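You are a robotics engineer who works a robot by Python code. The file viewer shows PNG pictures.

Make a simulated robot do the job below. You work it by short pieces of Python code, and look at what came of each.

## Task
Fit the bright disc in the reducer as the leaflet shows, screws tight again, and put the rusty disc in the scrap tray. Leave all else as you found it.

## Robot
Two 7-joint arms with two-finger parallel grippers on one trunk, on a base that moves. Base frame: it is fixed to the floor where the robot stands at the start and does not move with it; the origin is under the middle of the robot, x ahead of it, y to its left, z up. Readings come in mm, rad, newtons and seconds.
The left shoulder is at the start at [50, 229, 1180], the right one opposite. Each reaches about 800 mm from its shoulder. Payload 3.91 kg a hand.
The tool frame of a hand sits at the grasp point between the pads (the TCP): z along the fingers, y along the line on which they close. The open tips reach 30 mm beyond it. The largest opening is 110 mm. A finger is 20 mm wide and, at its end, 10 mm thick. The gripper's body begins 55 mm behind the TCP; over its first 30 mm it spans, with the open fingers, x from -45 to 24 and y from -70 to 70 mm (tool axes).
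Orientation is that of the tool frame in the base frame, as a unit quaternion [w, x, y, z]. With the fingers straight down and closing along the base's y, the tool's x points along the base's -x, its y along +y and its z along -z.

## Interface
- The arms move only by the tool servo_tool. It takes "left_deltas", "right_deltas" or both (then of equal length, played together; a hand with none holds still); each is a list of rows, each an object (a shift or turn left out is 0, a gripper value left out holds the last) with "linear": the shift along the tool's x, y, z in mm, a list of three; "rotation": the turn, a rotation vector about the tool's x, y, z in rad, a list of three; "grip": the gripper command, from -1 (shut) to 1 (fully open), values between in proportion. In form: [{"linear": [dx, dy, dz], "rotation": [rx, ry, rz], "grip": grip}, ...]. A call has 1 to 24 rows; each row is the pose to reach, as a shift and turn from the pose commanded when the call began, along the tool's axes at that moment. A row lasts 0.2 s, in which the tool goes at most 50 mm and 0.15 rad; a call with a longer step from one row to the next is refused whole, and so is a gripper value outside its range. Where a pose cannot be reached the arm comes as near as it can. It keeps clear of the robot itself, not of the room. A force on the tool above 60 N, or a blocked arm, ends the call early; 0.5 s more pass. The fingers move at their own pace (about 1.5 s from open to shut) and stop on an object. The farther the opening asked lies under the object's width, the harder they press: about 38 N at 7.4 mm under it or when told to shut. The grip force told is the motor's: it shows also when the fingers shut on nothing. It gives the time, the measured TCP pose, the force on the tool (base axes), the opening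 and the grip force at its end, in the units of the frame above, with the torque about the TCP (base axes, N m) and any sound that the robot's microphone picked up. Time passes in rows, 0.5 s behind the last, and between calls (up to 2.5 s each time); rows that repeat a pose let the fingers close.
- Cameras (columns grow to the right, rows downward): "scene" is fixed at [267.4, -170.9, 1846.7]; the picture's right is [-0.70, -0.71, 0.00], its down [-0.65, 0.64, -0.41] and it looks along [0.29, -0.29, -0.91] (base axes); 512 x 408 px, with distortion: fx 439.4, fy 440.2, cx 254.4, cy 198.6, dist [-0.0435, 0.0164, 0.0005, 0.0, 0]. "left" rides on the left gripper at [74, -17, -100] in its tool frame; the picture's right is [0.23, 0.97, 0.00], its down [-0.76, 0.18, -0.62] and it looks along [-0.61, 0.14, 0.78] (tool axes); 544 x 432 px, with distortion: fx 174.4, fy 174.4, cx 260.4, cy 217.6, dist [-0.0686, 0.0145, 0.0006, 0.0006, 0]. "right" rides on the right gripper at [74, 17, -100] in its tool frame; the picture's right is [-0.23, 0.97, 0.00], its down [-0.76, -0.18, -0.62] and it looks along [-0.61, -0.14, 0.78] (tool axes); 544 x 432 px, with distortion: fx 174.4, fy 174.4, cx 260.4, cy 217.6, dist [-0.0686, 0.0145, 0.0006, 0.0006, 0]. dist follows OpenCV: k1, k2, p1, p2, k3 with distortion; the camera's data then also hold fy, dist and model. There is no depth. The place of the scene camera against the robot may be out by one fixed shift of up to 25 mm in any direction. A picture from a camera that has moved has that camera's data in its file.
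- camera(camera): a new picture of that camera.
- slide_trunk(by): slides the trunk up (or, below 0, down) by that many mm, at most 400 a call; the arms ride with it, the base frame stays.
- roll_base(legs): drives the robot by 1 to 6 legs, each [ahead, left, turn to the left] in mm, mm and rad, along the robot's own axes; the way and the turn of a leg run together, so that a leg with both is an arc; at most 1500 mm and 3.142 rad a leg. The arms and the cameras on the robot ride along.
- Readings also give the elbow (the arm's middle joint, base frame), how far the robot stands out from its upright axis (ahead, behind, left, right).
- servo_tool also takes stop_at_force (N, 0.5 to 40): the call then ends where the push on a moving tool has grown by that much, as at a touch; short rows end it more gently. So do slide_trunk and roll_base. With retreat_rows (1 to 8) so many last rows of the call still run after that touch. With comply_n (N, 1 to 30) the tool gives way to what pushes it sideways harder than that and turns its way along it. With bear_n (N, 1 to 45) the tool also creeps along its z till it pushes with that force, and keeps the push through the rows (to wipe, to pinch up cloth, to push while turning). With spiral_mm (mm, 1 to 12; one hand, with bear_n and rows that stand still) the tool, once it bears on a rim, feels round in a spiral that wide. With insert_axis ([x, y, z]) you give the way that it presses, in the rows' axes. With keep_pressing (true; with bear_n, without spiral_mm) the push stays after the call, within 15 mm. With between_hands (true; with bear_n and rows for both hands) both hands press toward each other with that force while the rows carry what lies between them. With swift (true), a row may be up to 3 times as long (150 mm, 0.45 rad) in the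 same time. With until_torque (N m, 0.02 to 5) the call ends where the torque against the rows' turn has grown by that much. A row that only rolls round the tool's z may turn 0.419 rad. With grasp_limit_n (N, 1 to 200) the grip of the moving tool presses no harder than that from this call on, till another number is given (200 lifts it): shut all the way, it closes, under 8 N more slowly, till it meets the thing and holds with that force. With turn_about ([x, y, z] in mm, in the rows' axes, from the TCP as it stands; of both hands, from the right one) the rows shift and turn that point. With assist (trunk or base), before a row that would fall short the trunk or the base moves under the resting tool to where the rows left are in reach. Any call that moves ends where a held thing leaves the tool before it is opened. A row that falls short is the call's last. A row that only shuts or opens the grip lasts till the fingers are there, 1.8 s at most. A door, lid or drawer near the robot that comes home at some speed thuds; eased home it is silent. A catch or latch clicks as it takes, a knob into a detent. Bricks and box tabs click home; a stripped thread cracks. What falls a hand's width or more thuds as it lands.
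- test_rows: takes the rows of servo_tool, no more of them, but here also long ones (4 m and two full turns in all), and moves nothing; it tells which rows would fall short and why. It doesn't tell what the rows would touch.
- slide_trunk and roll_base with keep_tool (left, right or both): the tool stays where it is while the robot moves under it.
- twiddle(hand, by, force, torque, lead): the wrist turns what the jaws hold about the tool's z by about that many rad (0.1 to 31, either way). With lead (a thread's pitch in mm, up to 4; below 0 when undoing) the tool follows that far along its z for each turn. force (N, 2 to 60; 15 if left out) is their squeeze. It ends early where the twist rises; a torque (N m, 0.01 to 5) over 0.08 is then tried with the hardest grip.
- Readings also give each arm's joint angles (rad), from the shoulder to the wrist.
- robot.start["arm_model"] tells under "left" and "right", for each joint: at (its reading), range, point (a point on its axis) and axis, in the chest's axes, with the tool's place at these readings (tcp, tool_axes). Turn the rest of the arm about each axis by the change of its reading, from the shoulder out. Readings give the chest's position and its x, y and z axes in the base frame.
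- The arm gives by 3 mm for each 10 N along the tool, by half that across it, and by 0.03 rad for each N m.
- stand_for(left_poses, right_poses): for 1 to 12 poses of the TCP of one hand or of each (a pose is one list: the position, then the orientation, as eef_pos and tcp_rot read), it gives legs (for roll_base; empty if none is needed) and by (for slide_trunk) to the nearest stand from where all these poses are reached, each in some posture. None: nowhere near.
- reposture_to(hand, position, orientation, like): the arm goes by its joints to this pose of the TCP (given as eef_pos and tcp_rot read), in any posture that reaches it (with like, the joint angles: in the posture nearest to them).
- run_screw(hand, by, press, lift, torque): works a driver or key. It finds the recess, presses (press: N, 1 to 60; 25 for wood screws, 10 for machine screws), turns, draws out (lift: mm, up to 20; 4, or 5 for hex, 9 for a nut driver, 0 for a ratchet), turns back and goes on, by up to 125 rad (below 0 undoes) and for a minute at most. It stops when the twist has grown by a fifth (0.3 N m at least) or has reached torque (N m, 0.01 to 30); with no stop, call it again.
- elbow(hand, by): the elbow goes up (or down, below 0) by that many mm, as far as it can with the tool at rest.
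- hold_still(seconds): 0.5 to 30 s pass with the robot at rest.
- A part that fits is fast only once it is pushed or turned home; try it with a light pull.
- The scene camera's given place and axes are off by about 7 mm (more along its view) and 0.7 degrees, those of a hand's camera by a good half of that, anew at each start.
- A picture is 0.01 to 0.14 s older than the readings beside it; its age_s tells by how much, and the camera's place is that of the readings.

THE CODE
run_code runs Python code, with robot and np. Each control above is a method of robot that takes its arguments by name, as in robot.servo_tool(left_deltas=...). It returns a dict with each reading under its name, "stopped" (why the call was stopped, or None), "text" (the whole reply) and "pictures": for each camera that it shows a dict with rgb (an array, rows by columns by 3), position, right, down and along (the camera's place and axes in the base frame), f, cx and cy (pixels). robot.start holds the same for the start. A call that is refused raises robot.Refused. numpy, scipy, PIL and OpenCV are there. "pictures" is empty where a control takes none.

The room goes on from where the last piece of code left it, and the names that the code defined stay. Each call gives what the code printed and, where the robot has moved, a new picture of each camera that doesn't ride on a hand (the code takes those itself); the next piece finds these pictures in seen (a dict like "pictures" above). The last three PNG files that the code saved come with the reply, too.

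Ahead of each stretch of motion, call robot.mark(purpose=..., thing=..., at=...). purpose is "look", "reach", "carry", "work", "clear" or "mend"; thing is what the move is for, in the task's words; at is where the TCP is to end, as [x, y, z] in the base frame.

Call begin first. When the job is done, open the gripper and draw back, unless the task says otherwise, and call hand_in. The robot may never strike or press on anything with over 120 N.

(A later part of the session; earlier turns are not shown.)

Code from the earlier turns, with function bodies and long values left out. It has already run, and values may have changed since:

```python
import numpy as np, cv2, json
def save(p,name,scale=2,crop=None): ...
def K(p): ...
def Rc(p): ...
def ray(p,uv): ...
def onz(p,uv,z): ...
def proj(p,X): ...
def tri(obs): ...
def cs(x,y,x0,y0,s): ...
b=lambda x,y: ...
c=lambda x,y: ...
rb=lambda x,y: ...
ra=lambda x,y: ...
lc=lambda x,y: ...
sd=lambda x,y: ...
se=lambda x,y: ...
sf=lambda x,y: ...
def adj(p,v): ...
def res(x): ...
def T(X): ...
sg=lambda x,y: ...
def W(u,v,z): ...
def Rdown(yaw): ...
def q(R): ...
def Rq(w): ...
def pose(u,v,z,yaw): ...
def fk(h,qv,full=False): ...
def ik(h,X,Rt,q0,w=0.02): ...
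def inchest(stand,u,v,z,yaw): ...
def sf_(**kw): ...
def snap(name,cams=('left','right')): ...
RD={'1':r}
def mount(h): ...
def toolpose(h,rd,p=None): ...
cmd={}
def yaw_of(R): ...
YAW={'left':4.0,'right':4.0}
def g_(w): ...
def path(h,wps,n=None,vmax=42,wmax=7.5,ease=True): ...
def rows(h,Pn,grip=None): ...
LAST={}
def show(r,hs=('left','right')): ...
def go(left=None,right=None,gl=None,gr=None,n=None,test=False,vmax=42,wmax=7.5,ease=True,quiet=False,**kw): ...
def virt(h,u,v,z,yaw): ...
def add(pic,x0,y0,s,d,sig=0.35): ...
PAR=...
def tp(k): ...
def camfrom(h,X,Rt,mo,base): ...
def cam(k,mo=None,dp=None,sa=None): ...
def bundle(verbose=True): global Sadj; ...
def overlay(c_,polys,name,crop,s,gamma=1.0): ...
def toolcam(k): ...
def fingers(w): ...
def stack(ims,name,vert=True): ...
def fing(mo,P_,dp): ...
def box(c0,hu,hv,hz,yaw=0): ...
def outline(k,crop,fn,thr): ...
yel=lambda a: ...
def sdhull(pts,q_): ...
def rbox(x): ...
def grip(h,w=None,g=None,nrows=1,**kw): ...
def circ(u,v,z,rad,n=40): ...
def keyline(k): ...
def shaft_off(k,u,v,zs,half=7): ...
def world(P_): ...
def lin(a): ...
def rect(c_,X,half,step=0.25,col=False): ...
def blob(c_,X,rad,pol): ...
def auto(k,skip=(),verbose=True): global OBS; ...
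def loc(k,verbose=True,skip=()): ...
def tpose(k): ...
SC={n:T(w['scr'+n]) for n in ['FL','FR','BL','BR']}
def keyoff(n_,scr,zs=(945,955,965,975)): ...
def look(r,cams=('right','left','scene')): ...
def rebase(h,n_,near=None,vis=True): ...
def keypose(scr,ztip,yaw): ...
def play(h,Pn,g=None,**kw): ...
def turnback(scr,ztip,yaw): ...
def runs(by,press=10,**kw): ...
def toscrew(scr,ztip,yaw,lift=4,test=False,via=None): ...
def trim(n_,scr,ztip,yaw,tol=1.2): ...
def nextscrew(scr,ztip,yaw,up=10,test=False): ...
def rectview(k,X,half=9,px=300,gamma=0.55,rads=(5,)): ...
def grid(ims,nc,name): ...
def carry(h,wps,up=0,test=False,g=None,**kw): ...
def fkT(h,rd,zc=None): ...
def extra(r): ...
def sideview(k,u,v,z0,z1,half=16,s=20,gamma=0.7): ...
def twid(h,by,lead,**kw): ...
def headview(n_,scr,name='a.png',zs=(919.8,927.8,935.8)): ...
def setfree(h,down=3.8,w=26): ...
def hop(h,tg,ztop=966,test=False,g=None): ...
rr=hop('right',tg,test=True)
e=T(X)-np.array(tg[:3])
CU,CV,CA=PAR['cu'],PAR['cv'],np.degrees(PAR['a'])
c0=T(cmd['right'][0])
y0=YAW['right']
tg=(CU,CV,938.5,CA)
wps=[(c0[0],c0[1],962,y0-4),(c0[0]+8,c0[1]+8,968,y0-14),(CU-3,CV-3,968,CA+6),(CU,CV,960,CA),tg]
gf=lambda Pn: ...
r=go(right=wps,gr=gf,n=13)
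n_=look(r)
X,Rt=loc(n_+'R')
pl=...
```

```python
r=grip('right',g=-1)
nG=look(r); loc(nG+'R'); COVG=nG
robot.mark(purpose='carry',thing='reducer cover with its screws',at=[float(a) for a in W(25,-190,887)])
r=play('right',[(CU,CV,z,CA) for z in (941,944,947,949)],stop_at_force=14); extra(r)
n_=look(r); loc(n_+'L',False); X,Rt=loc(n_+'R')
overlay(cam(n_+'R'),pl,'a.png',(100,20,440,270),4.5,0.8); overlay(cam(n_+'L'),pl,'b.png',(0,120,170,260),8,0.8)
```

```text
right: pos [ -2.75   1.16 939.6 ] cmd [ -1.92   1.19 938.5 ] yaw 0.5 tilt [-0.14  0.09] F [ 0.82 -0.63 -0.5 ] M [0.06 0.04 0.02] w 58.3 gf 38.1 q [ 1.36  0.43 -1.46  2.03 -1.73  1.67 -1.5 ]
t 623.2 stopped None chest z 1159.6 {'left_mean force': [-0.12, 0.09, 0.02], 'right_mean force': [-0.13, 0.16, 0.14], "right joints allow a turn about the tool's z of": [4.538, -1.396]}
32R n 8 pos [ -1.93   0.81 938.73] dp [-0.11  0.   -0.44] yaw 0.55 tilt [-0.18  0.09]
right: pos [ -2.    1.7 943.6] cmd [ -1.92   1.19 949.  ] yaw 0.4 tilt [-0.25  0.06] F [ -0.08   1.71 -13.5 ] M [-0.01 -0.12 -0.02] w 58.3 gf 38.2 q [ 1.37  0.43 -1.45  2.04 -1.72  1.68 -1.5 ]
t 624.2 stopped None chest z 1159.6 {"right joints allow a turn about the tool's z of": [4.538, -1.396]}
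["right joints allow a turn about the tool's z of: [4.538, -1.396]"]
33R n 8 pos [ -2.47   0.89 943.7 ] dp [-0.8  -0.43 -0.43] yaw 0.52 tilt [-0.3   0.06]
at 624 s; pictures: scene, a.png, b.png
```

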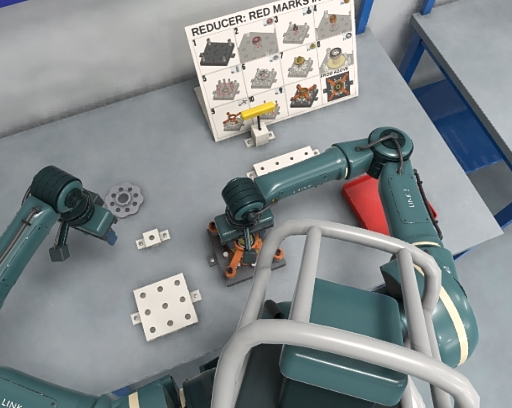

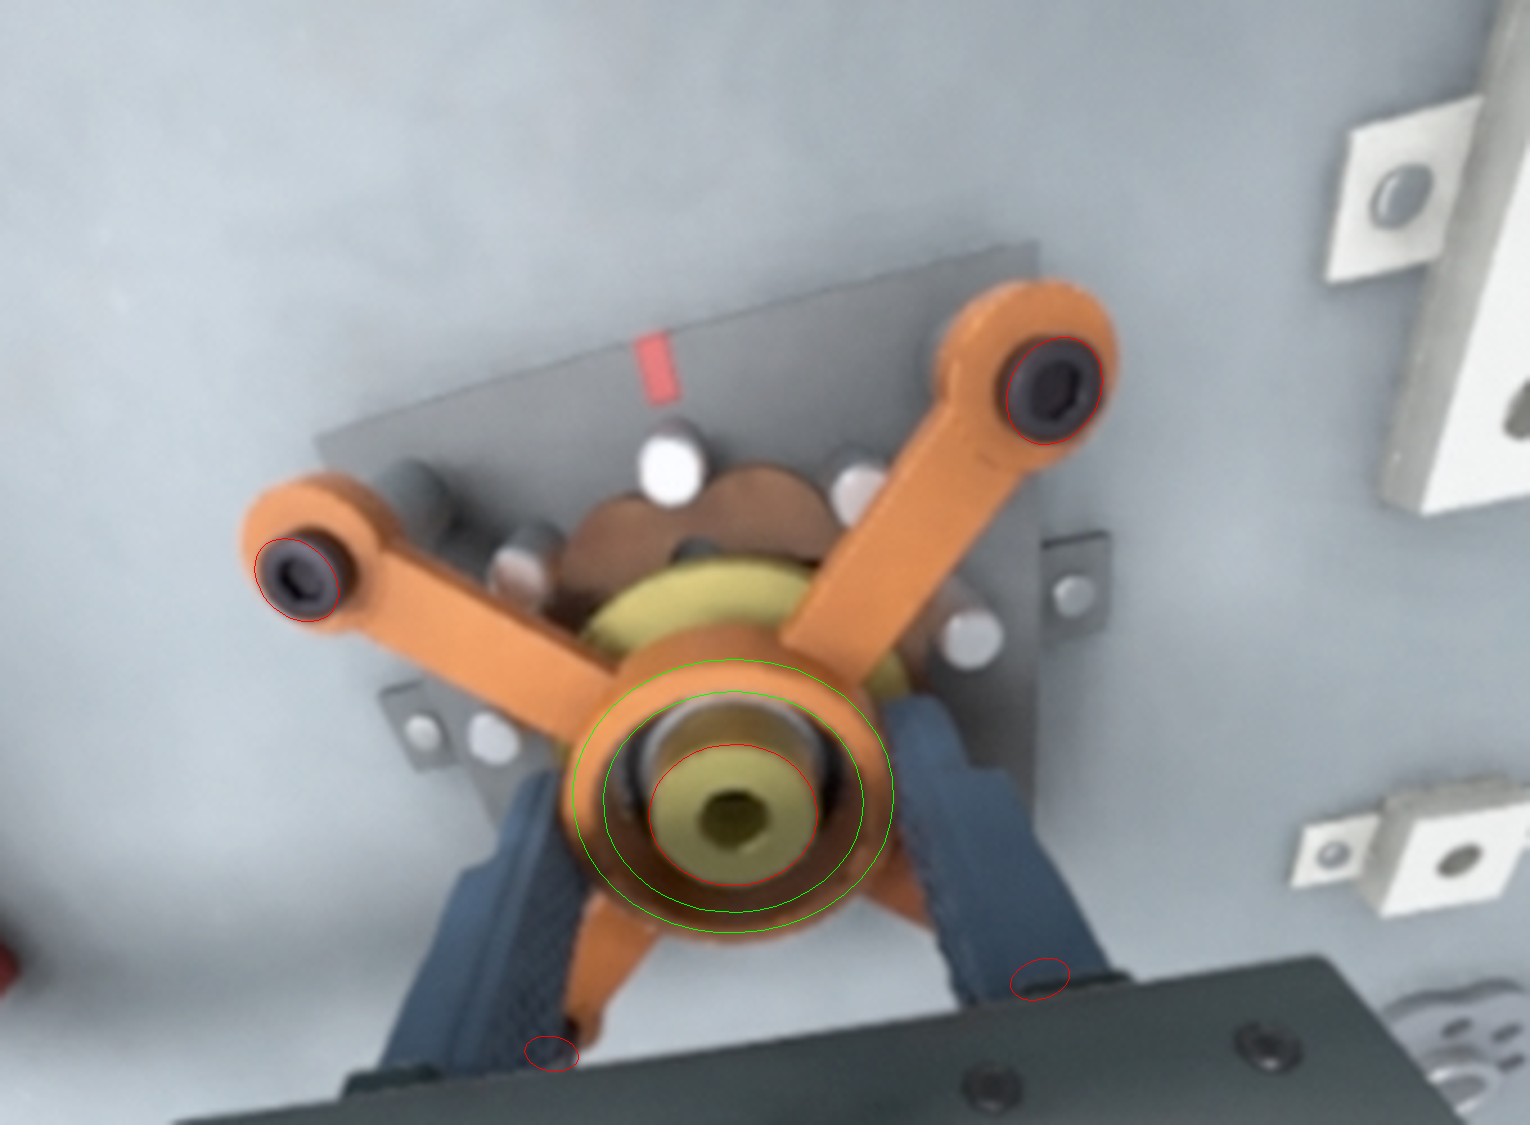

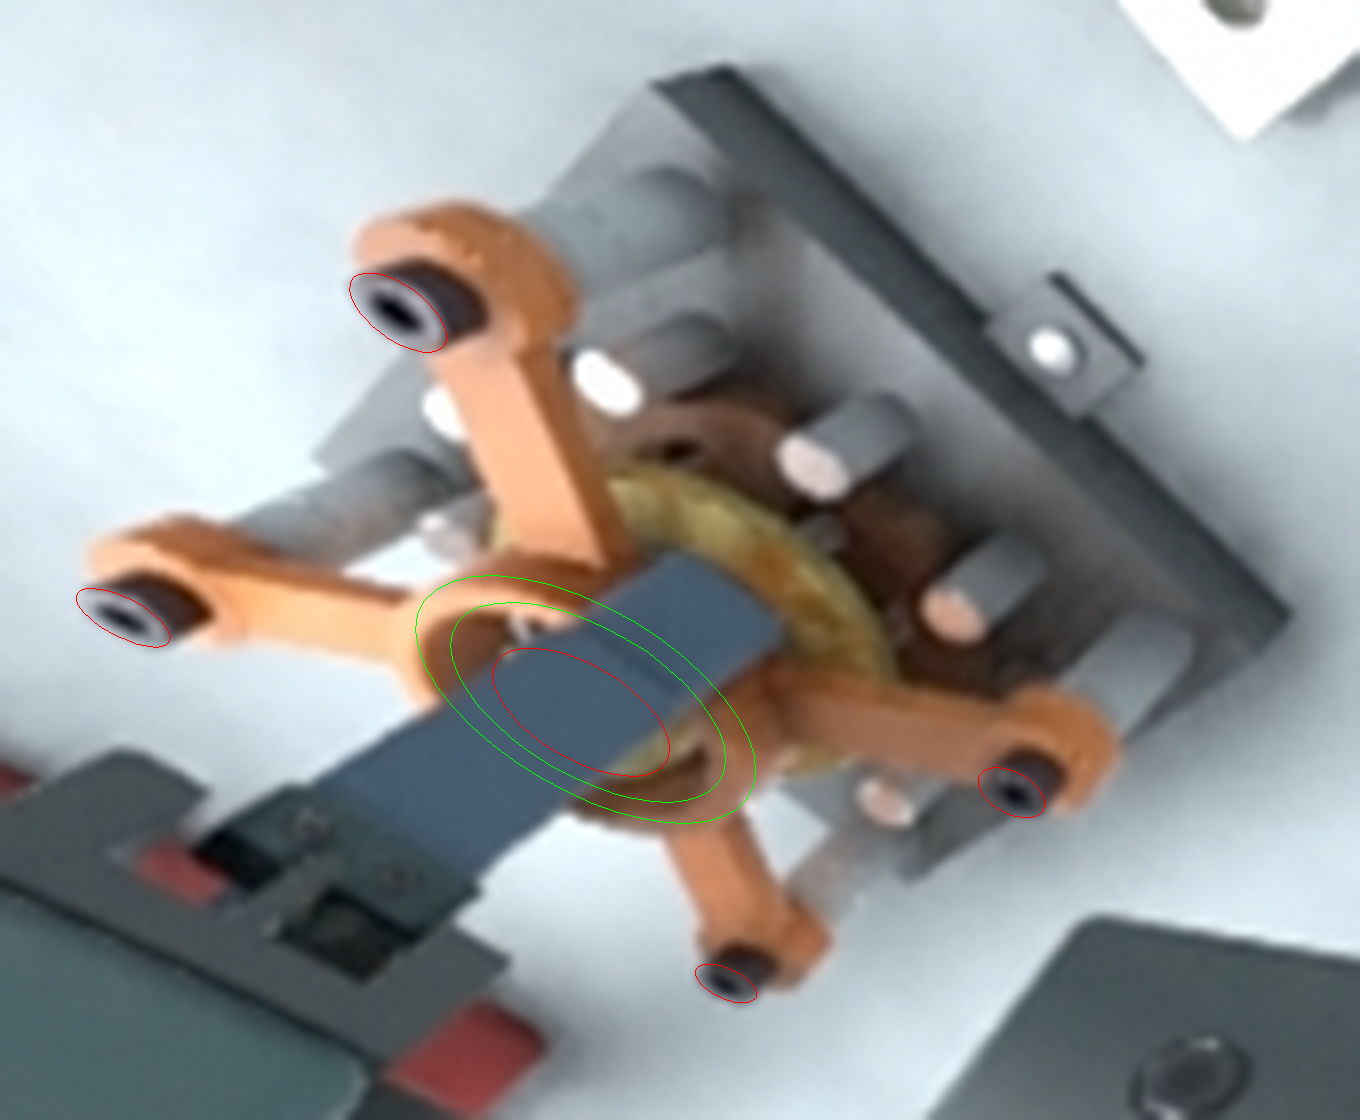

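```python
r=play('right',[(CU,CV,z,CA) for z in (950,951,951,951,951)],stop_at_force=10); extra(r)
n_=look(r); loc(n_+'L',False); X,Rt=loc(n_+'R')
for k in ['31',COVG,'33',n_]: print(k,fkT('right',RD[k],1159.6))
overlay(cam(n_+'L'),pl,'b.png',(0,120,170,260),8,0.8)
```

```text
right: pos [ -2.18   0.86 951.6 ] cmd [ -1.92   1.19 951.  ] yaw 0.5 tilt [-0.14  0.09] F [ 0.46  0.2  -1.6 ] M [-0.02 -0.01  0.03] w 58.3 gf 38.1 q [ 1.38  0.43 -1.44  2.04 -1.7   1.69 -1.5 ]
t 625.4 stopped None chest z 1158.9 {'left_mean force': [0.11, 0.02, 0.14], 'right_mean force': [0.01, 0.21, -2.27], "right joints allow a turn about the tool's z of": [4.538, -1.396]}
['left_mean force: [0.11, 0.02, 0.14]', 'right_mean force: [0.01, 0.21, -2.27]', "right joints allow a turn about the tool's z of: [4.538, -1.396]"]
34R n 10 pos [ -1.95   1.31 951.09] dp [ 0.32 -0.38  0.23] yaw 0.55 tilt [-0.21  0.06]
31 [ -1.42   1.46 939.16]
32 [ -1.63   1.79 939.2 ]
33 [ -3.03   1.62 944.52]
34 [ -2.26   2.16 951.39]
at 625 s; pictures: scene, b.png
```

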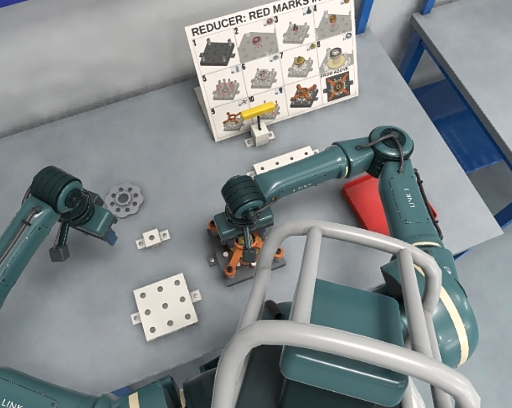

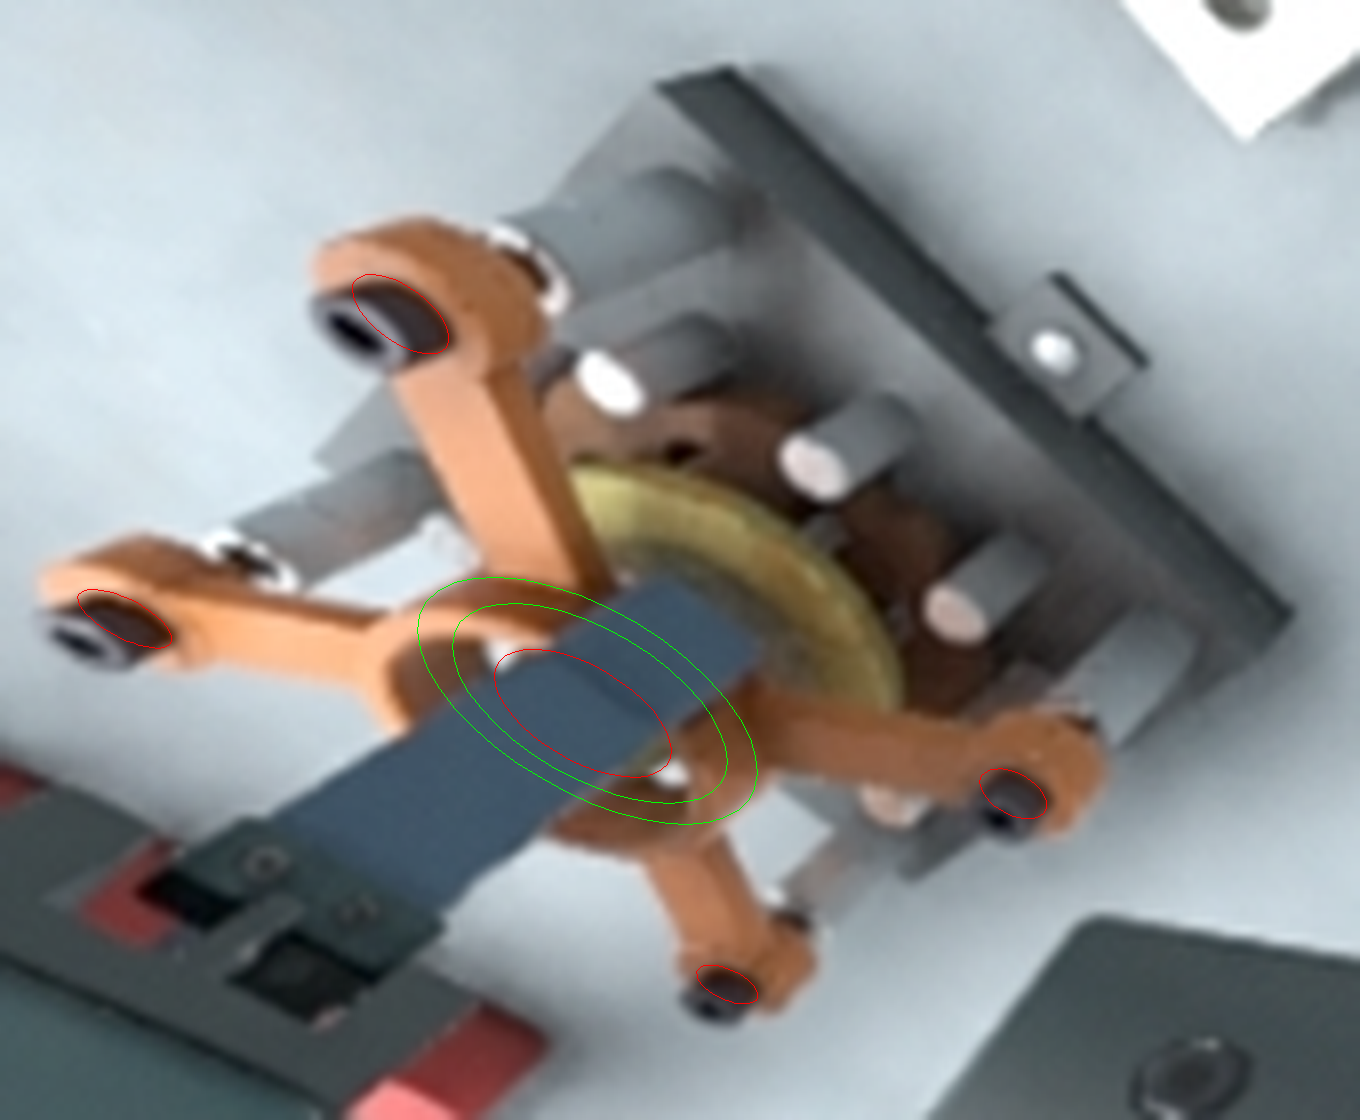

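```python
overlay(cam(n_+'R'),[pl[0]],'a.png',(140,60,380,260),6,0.7)
wr=[(CU,CV,975,CA),(CU+2,CV-25,987,CA),(20,-160,975,CA),(25,-190,935,CA),(25,-190,899,CA)]
go(right=wr,test=True)
for yw in (0,45,90,-45):
    go(left=[(CU,CV,975,yw),(CU,CV,943,yw)],test=True)
```

```text
9 every row is in reach
10 left hand would fall short: row 6, 7, 8, 9, 10 (row 6: the arm would meet the other arm; short by 20.0 mm and 0.052 rad; the last pose is in reach with the trunk moved by -300.0 mm; with assist the robot looks for a place from which the rows are in reach)
14 left hand would fall short: row 9, 10, 11, 12, 13, 14 (row 9: the arm would meet the other arm; short by 18.0 mm and 0.087 rad; the last pose is in reach with the trunk moved by -300.0 mm; with assist the robot looks for a place from which the rows are in reach)
20 left hand would fall short: row 12, 13, 14, 15, 16, 17, 18, 19, 20 (row 12: the arm would meet the other arm; short by 18.0 mm and 0.14 rad; the last pose is in reach with the trunk moved by -300.0 mm; with assist the robot looks for a place from which the rows are in reach)
10 left hand would fall short: row 6, 7, 8, 9, 10 (row 6: the arm would meet the other arm; short by 24.0 mm and 0.0 rad; the last pose is in reach with the trunk moved by -300.0 mm; with assist the robot looks for a place from which the rows are in reach)
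at 625 s; pictures: scene, a.png
```

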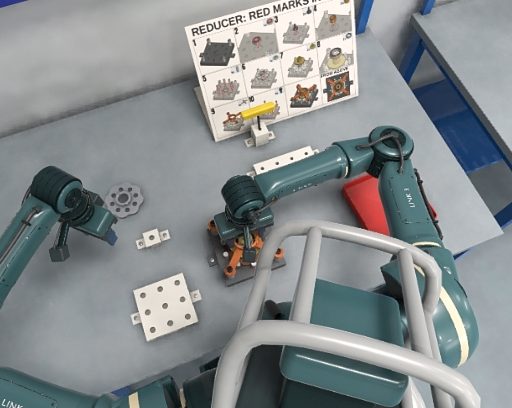

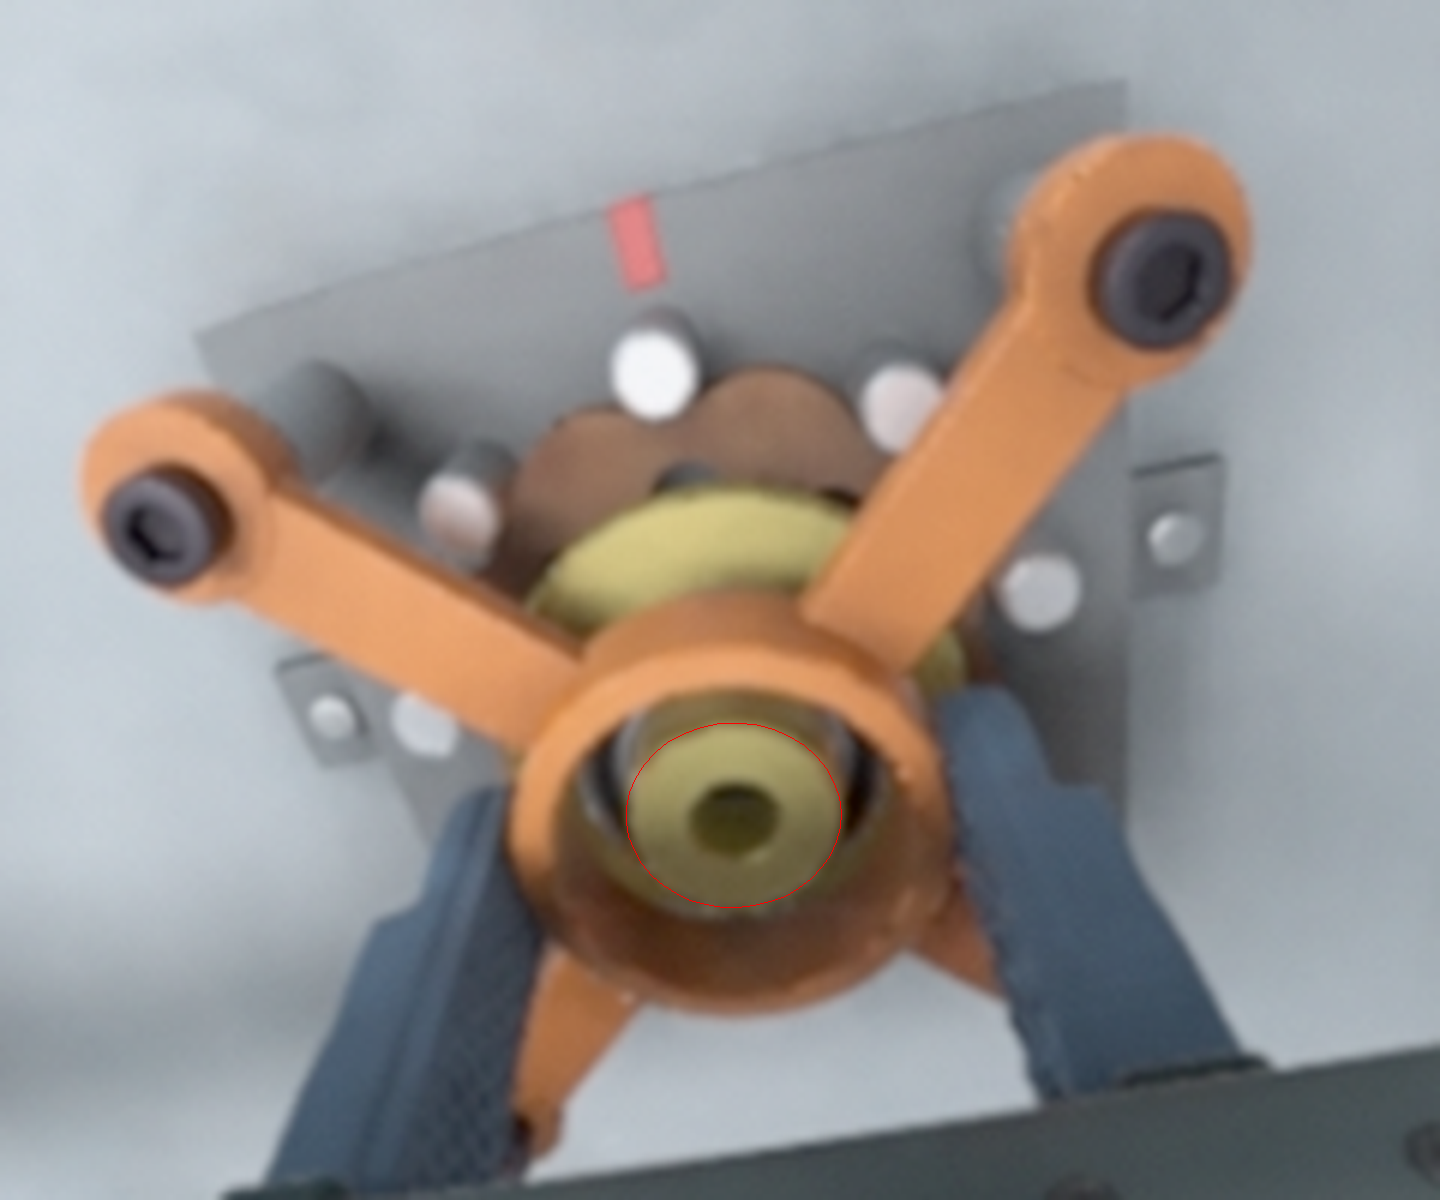

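```python
CP=(25,-190)
r=go(right=wr,vmax=34)
r=play('right',[(*CP,z,CA) for z in (895,892,889,887,885)],stop_at_force=5); extra(r)
n_=look(r); loc(n_+'L',False); X,Rt=loc(n_+'R'); COVP=n_
overlay(cam(n_+'R'),[],'a.png',(80,0,544,280),3.5,0.8); overlay(cam(n_+'L'),[pl[0]],'b.png',(0,120,170,260),8,0.8)
```

```text
right: pos [  25.53 -189.69  898.7 ] cmd [  25. -190.  899.] yaw 0.5 tilt [-0.14  0.09] F [-0.81 -0.13 -1.1 ] M [-0.02 -0.03  0.01] w 58.3 gf 38.5 q [ 1.22  1.07 -1.42  2.16 -1.8   1.53 -2.  ]
t 628.0 stopped None chest z 1161.7 {"right joints allow a turn about the tool's z of": [5.061, -1.047]}
right: pos [  25.11 -189.22  888.  ] cmd [  25. -190.  885.] yaw 0.5 tilt [-0.02  0.11] F [ 0.23 -0.77  2.5 ] M [-0.03  0.07 -0.01] w 58.3 gf 37.8 q [ 1.19  1.06 -1.44  2.15 -1.83  1.51 -2.  ]
t 629.4 stopped None chest z 1161.8 {"right joints allow a turn about the tool's z of": [5.061, -1.047]}
["right joints allow a turn about the tool's z of: [5.061, -1.047]"]
35R n 0 pos [  25.97 -189.66  887.85] dp [0. 0. 0.] yaw 0.56 tilt [0.   0.01]
at 629 s; pictures: scene, a.png, b.png
```

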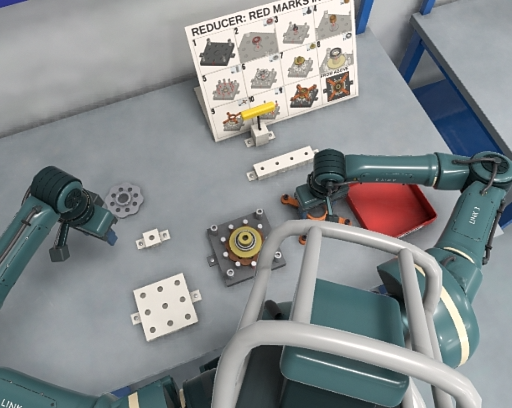

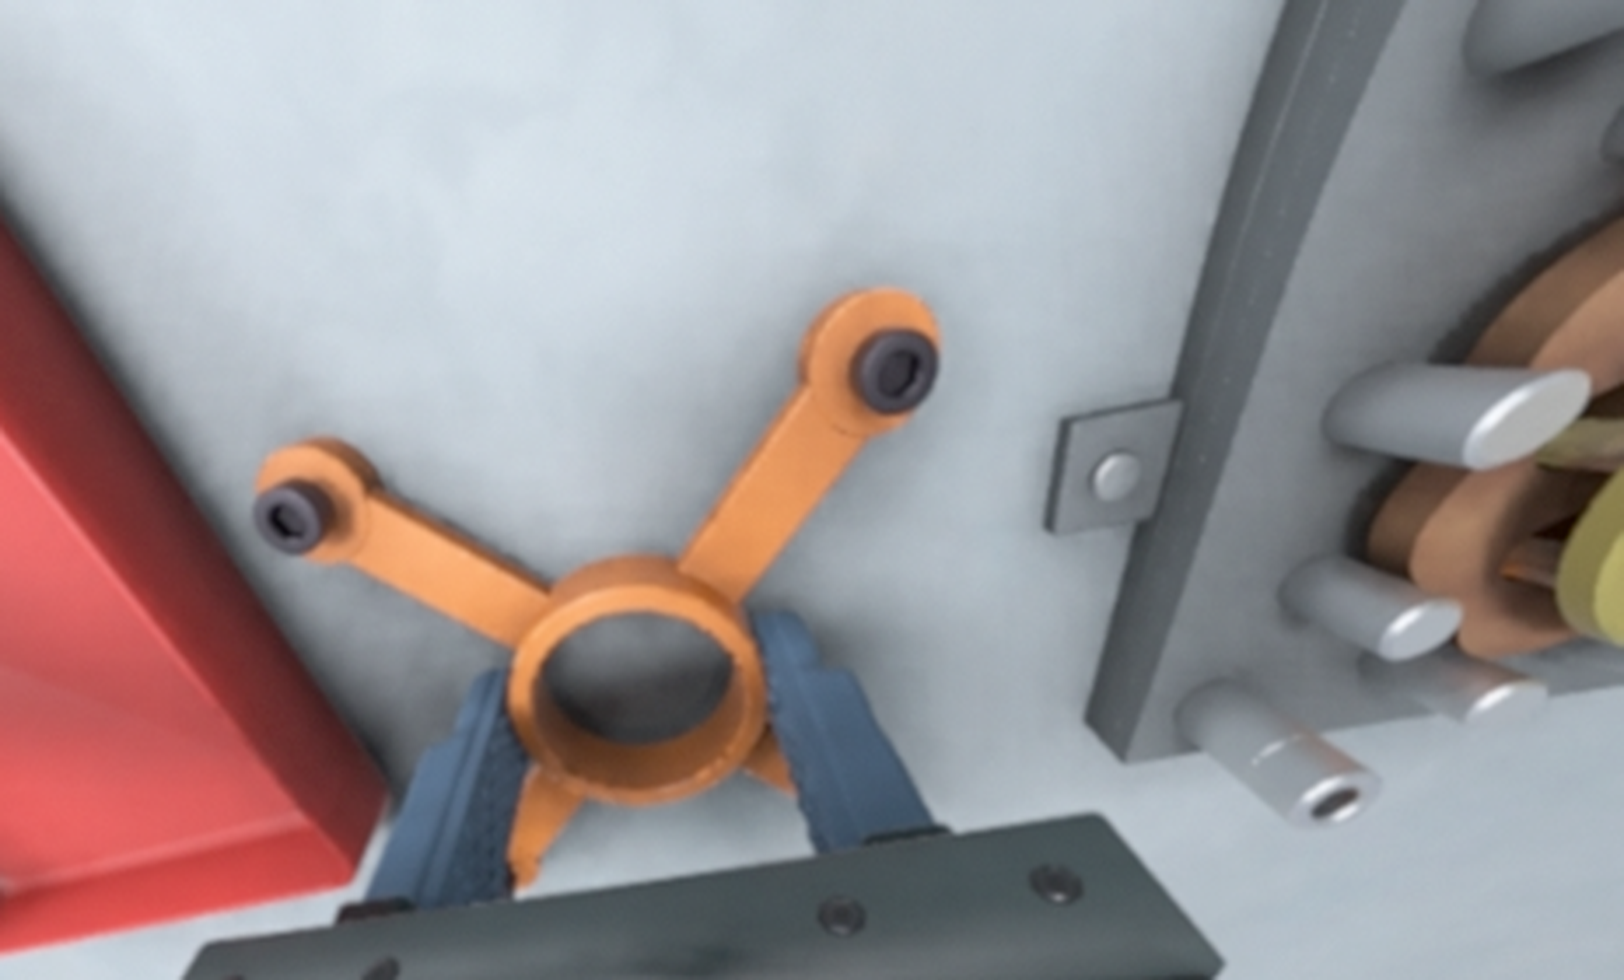

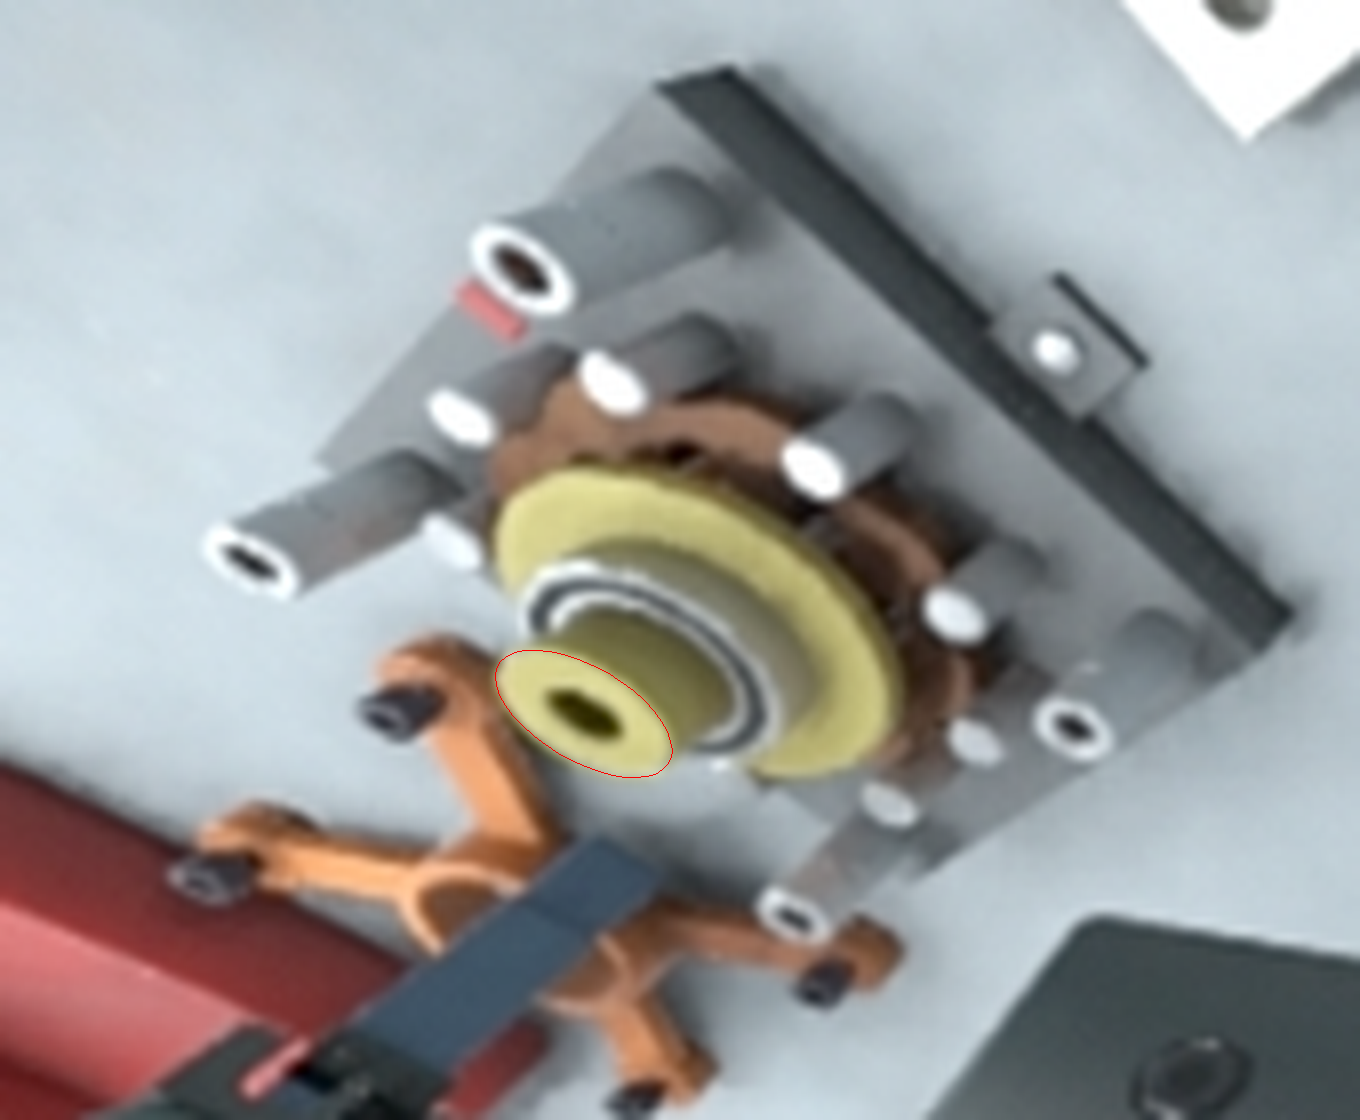

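```python
robot.mark(purpose='clear',thing='reducer cover',at=[float(a) for a in W(*CP,960)])
r=grip('right',72)
rebase('left',n_)
FY=-42.0
wl=[(30,100,1010,FY),(CU+1,CV+5,975,FY),(CU,CV,943.5,FY)]
wr=[(*CP,925,CA),(CP[0],CP[1]-10,965,CA)]
go(left=wl,right=wr,test=True,vmax=36)
robot.mark(purpose='reach',thing='yellow output hub',at=[float(a) for a in W(CU,CV,943.5)])
r=go(left=wl,right=wr,vmax=36)
n_=look(r); loc(n_+'R'); X,Rt=loc(n_+'L')
pl=[(circ(CU,CV,z,rr),col) for z,rr,col in [(926.7,15,(255,0,0)),(908,23.5,(0,255,0)),(898,35,(0,0,255))]]
overlay(cam(n_+'L'),pl,'a.png',(140,70,380,260),6,0.9); overlay(cam(n_+'R'),pl,'b.png',(200,20,544,260),4.5,0.8)
```

```text
right: pos [  25.11 -189.22  888.  ] cmd [  25. -190.  885.] yaw 0.5 tilt [-0.02  0.11] F [0.01 0.22 0.1 ] M [-0.02  0.    0.01] w 72.2 gf 0.0 q [ 1.19  1.06 -1.44  2.15 -1.83  1.51 -2.  ]
t 630.9 stopped None chest z 1161.7 {'left_mean force': [-0.27, -0.15, 0.11], 'right_mean force': [0.02, 0.28, 0.2], "right joints allow a turn about the tool's z of": [5.061, -1.047]}
35L n 16 pos [  80.26  284.44 1029.97] dp [ 0.29  0.76 -0.04] yaw -42.13 tilt [ 0.03 -0.  ]
11 every row is in reach
left: pos [ -3.08   1.67 943.5 ] cmd [ -1.92   1.19 943.5 ] yaw -42.0 tilt [-0.02 -0.11] F [-0.37  0.6   0.8 ] M [ 0.02 -0.01 -0.03] w 47.6 gf 0.1 q [ 1.56  0.15 -1.66  1.82  1.54 -1.49  0.87]
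right: pos [  25.52 -199.5   966.5 ] cmd [  25. -200.  965.] yaw 0.5 tilt [-0.02  0.11] F [0.17 0.62 0.4 ] M [-0.02  0.   -0.02] w 72.2 gf 0.1 q [ 1.33  1.11 -1.32  2.19 -1.64  1.66 -2.01]
t 633.4 stopped None chest z 1164.7 {"left joints allow a turn about the tool's z of": [3.84, -2.094], "right joints allow a turn about the tool's z of": [4.887, -0.873]}
36R n 4 pos [  25.42 -199.74  965.55] dp [-0.55  0.07 -0.44] yaw 0.57 tilt [-0.01  0.07]
36L n 9 pos [ -2.47   1.33 944.42] dp [0.36 0.36 0.87] yaw -42.15 tilt [-0.05  0.  ]
at 633 s; pictures: scene, a.png, b.png
```

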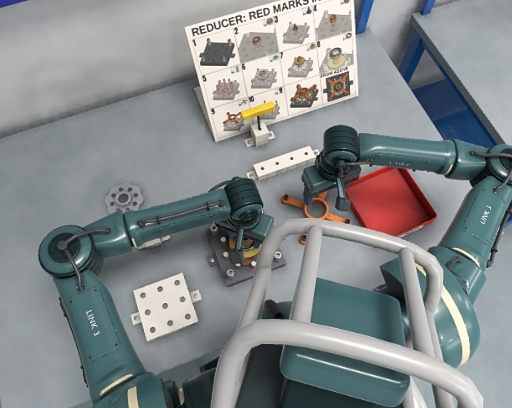

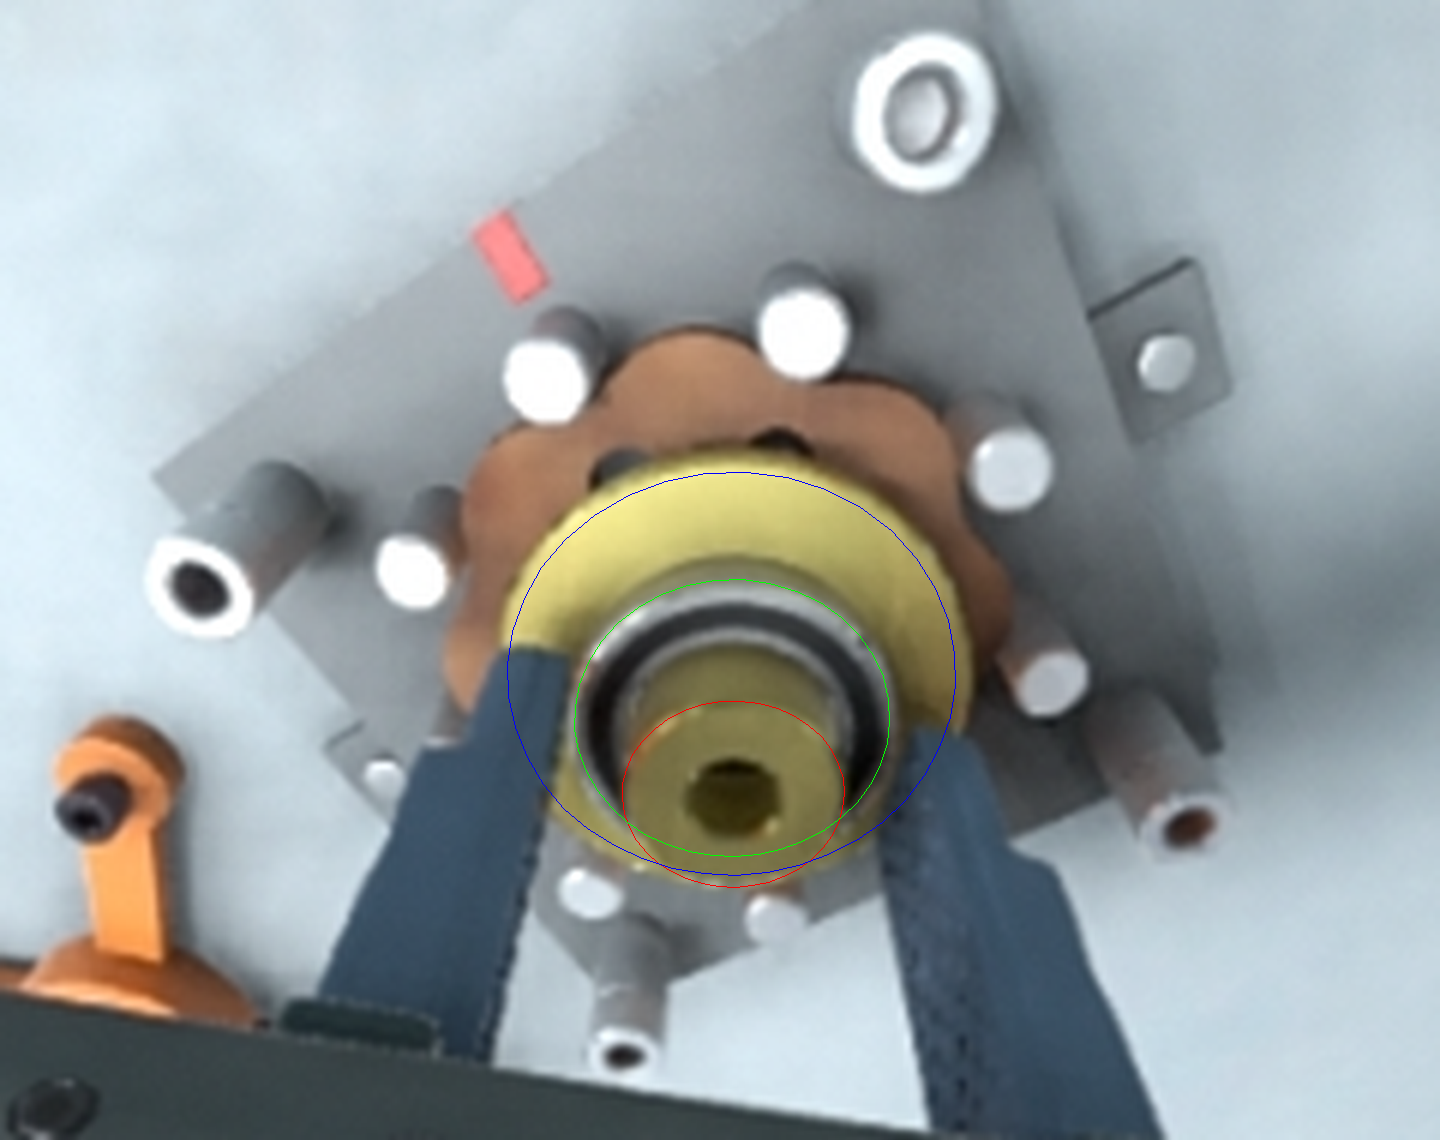

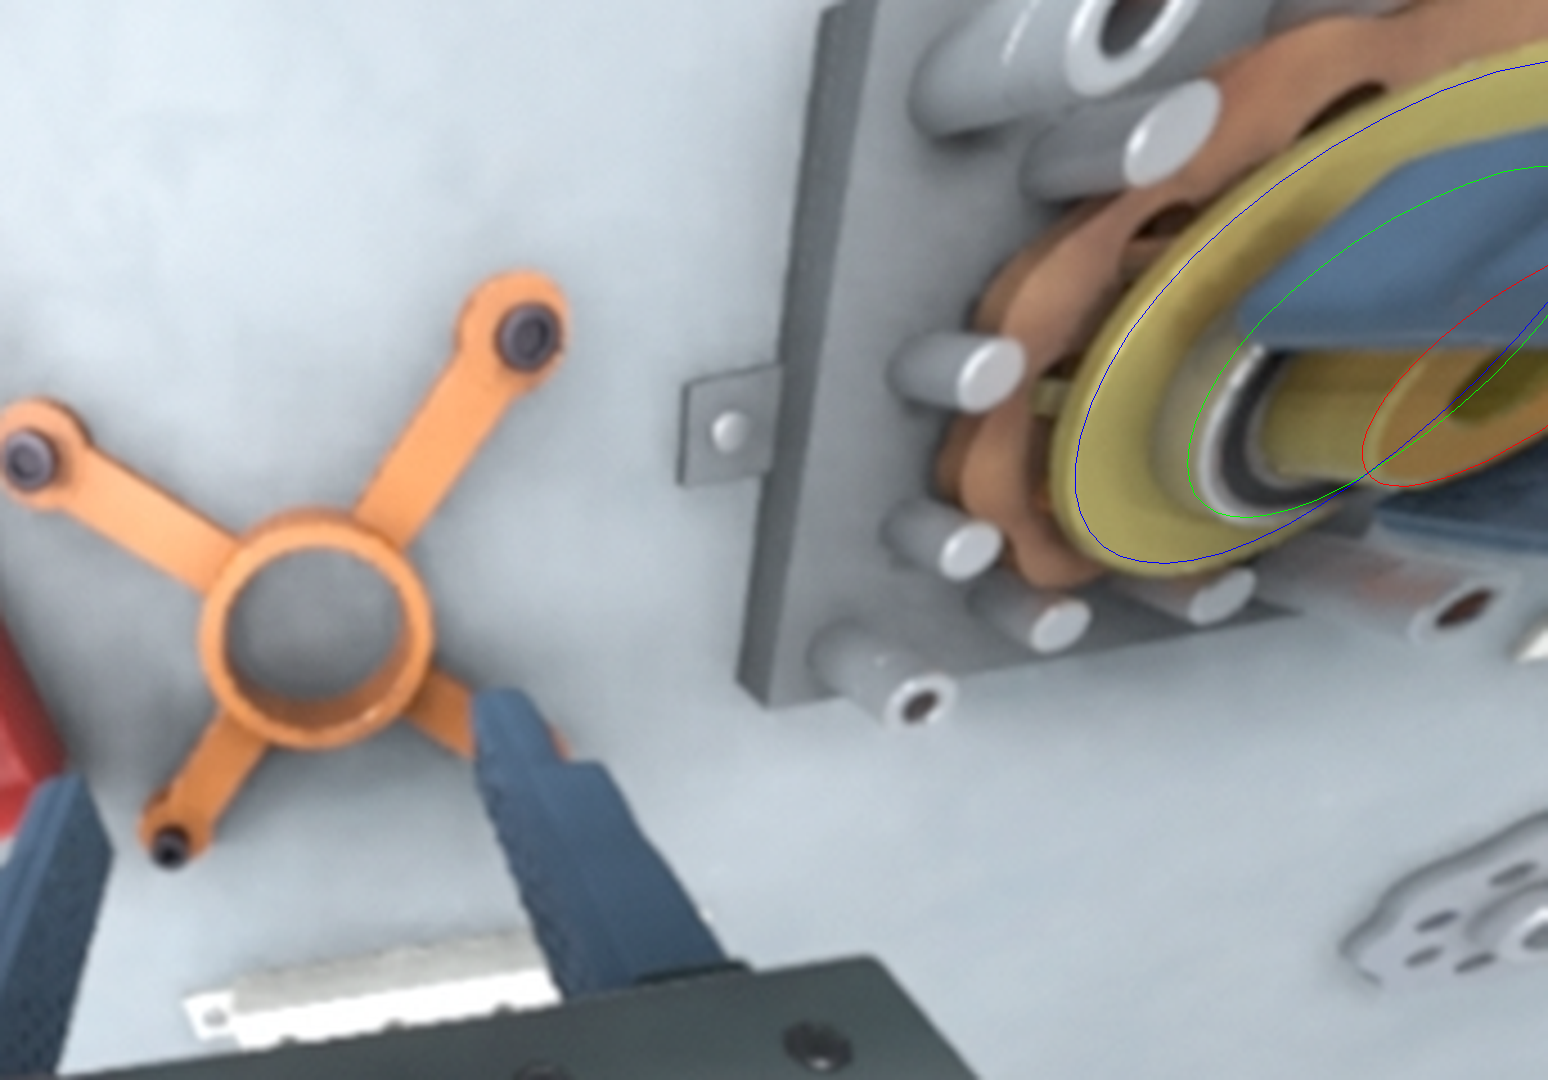

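```python
r=grip('left',g=-1)
FLG=look(r); loc(FLG+'L')
FP=(160,50)
robot.mark(purpose='carry',thing='yellow output hub with its bearing',at=[float(a) for a in W(*FP,922)])
r=play('left',[(CU,CV,z,FY) for z in (946,950,955,960,965,970,975,980,985)],stop_at_force=14); extra(r)
n_=look(r); loc(n_+'R'); X,Rt=loc(n_+'L')
overlay(cam(n_+'L'),[],'a.png',(140,70,380,260),6,0.9); overlay(cam(n_+'R'),[],'b.png',(380,20,544,190),8,0.8)
```

```text
left: pos [ -2.88   1.98 943.5 ] cmd [ -1.92   1.19 943.5 ] yaw -42.0 tilt [-0.02 -0.11] F [-0.64  0.48  0.8 ] M [-0.01  0.03  0.  ] w 28.8 gf 37.9 q [ 1.56  0.15 -1.66  1.82  1.54 -1.49  0.87]
t 634.1 stopped None chest z 1164.6 {'left_mean force': [0.06, -0.01, 0.31], 'right_mean force': [-0.12, 0.14, 0.18], "left joints allow a turn about the tool's z of": [3.84, -2.094]}
37L n 9 pos [ -2.24   1.23 942.77] dp [ 0.25 -0.16 -0.75] yaw -42.16 tilt [-0.04 -0.05]
left: pos [ -2.78   1.48 986.  ] cmd [ -1.92   1.19 985.  ] yaw -42.0 tilt [-0.02 -0.11] F [ 0.88 -0.27 -5.  ] M [-0.03 -0.03 -0.01] w 28.7 gf 37.8 q [ 1.62  0.16 -1.58  1.83  1.62 -1.55  0.87]
t 636.3 stopped None chest z 1164.6 {"left joints allow a turn about the tool's z of": [3.84, -2.094]}
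["left joints allow a turn about the tool's z of: [3.84, -2.094]"]
38R n 5 pos [  25.38 -200.11  965.5 ] dp [-0.87 -0.12 -0.08] yaw 0.56 tilt [-0.05  0.03]
38L n 8 pos [ -2.51   1.43 984.16] dp [ 0.19  0.08 -1.43] yaw -42.12 tilt [-0.03 -0.05]
at 636 s; pictures: scene, a.png, b.png
```

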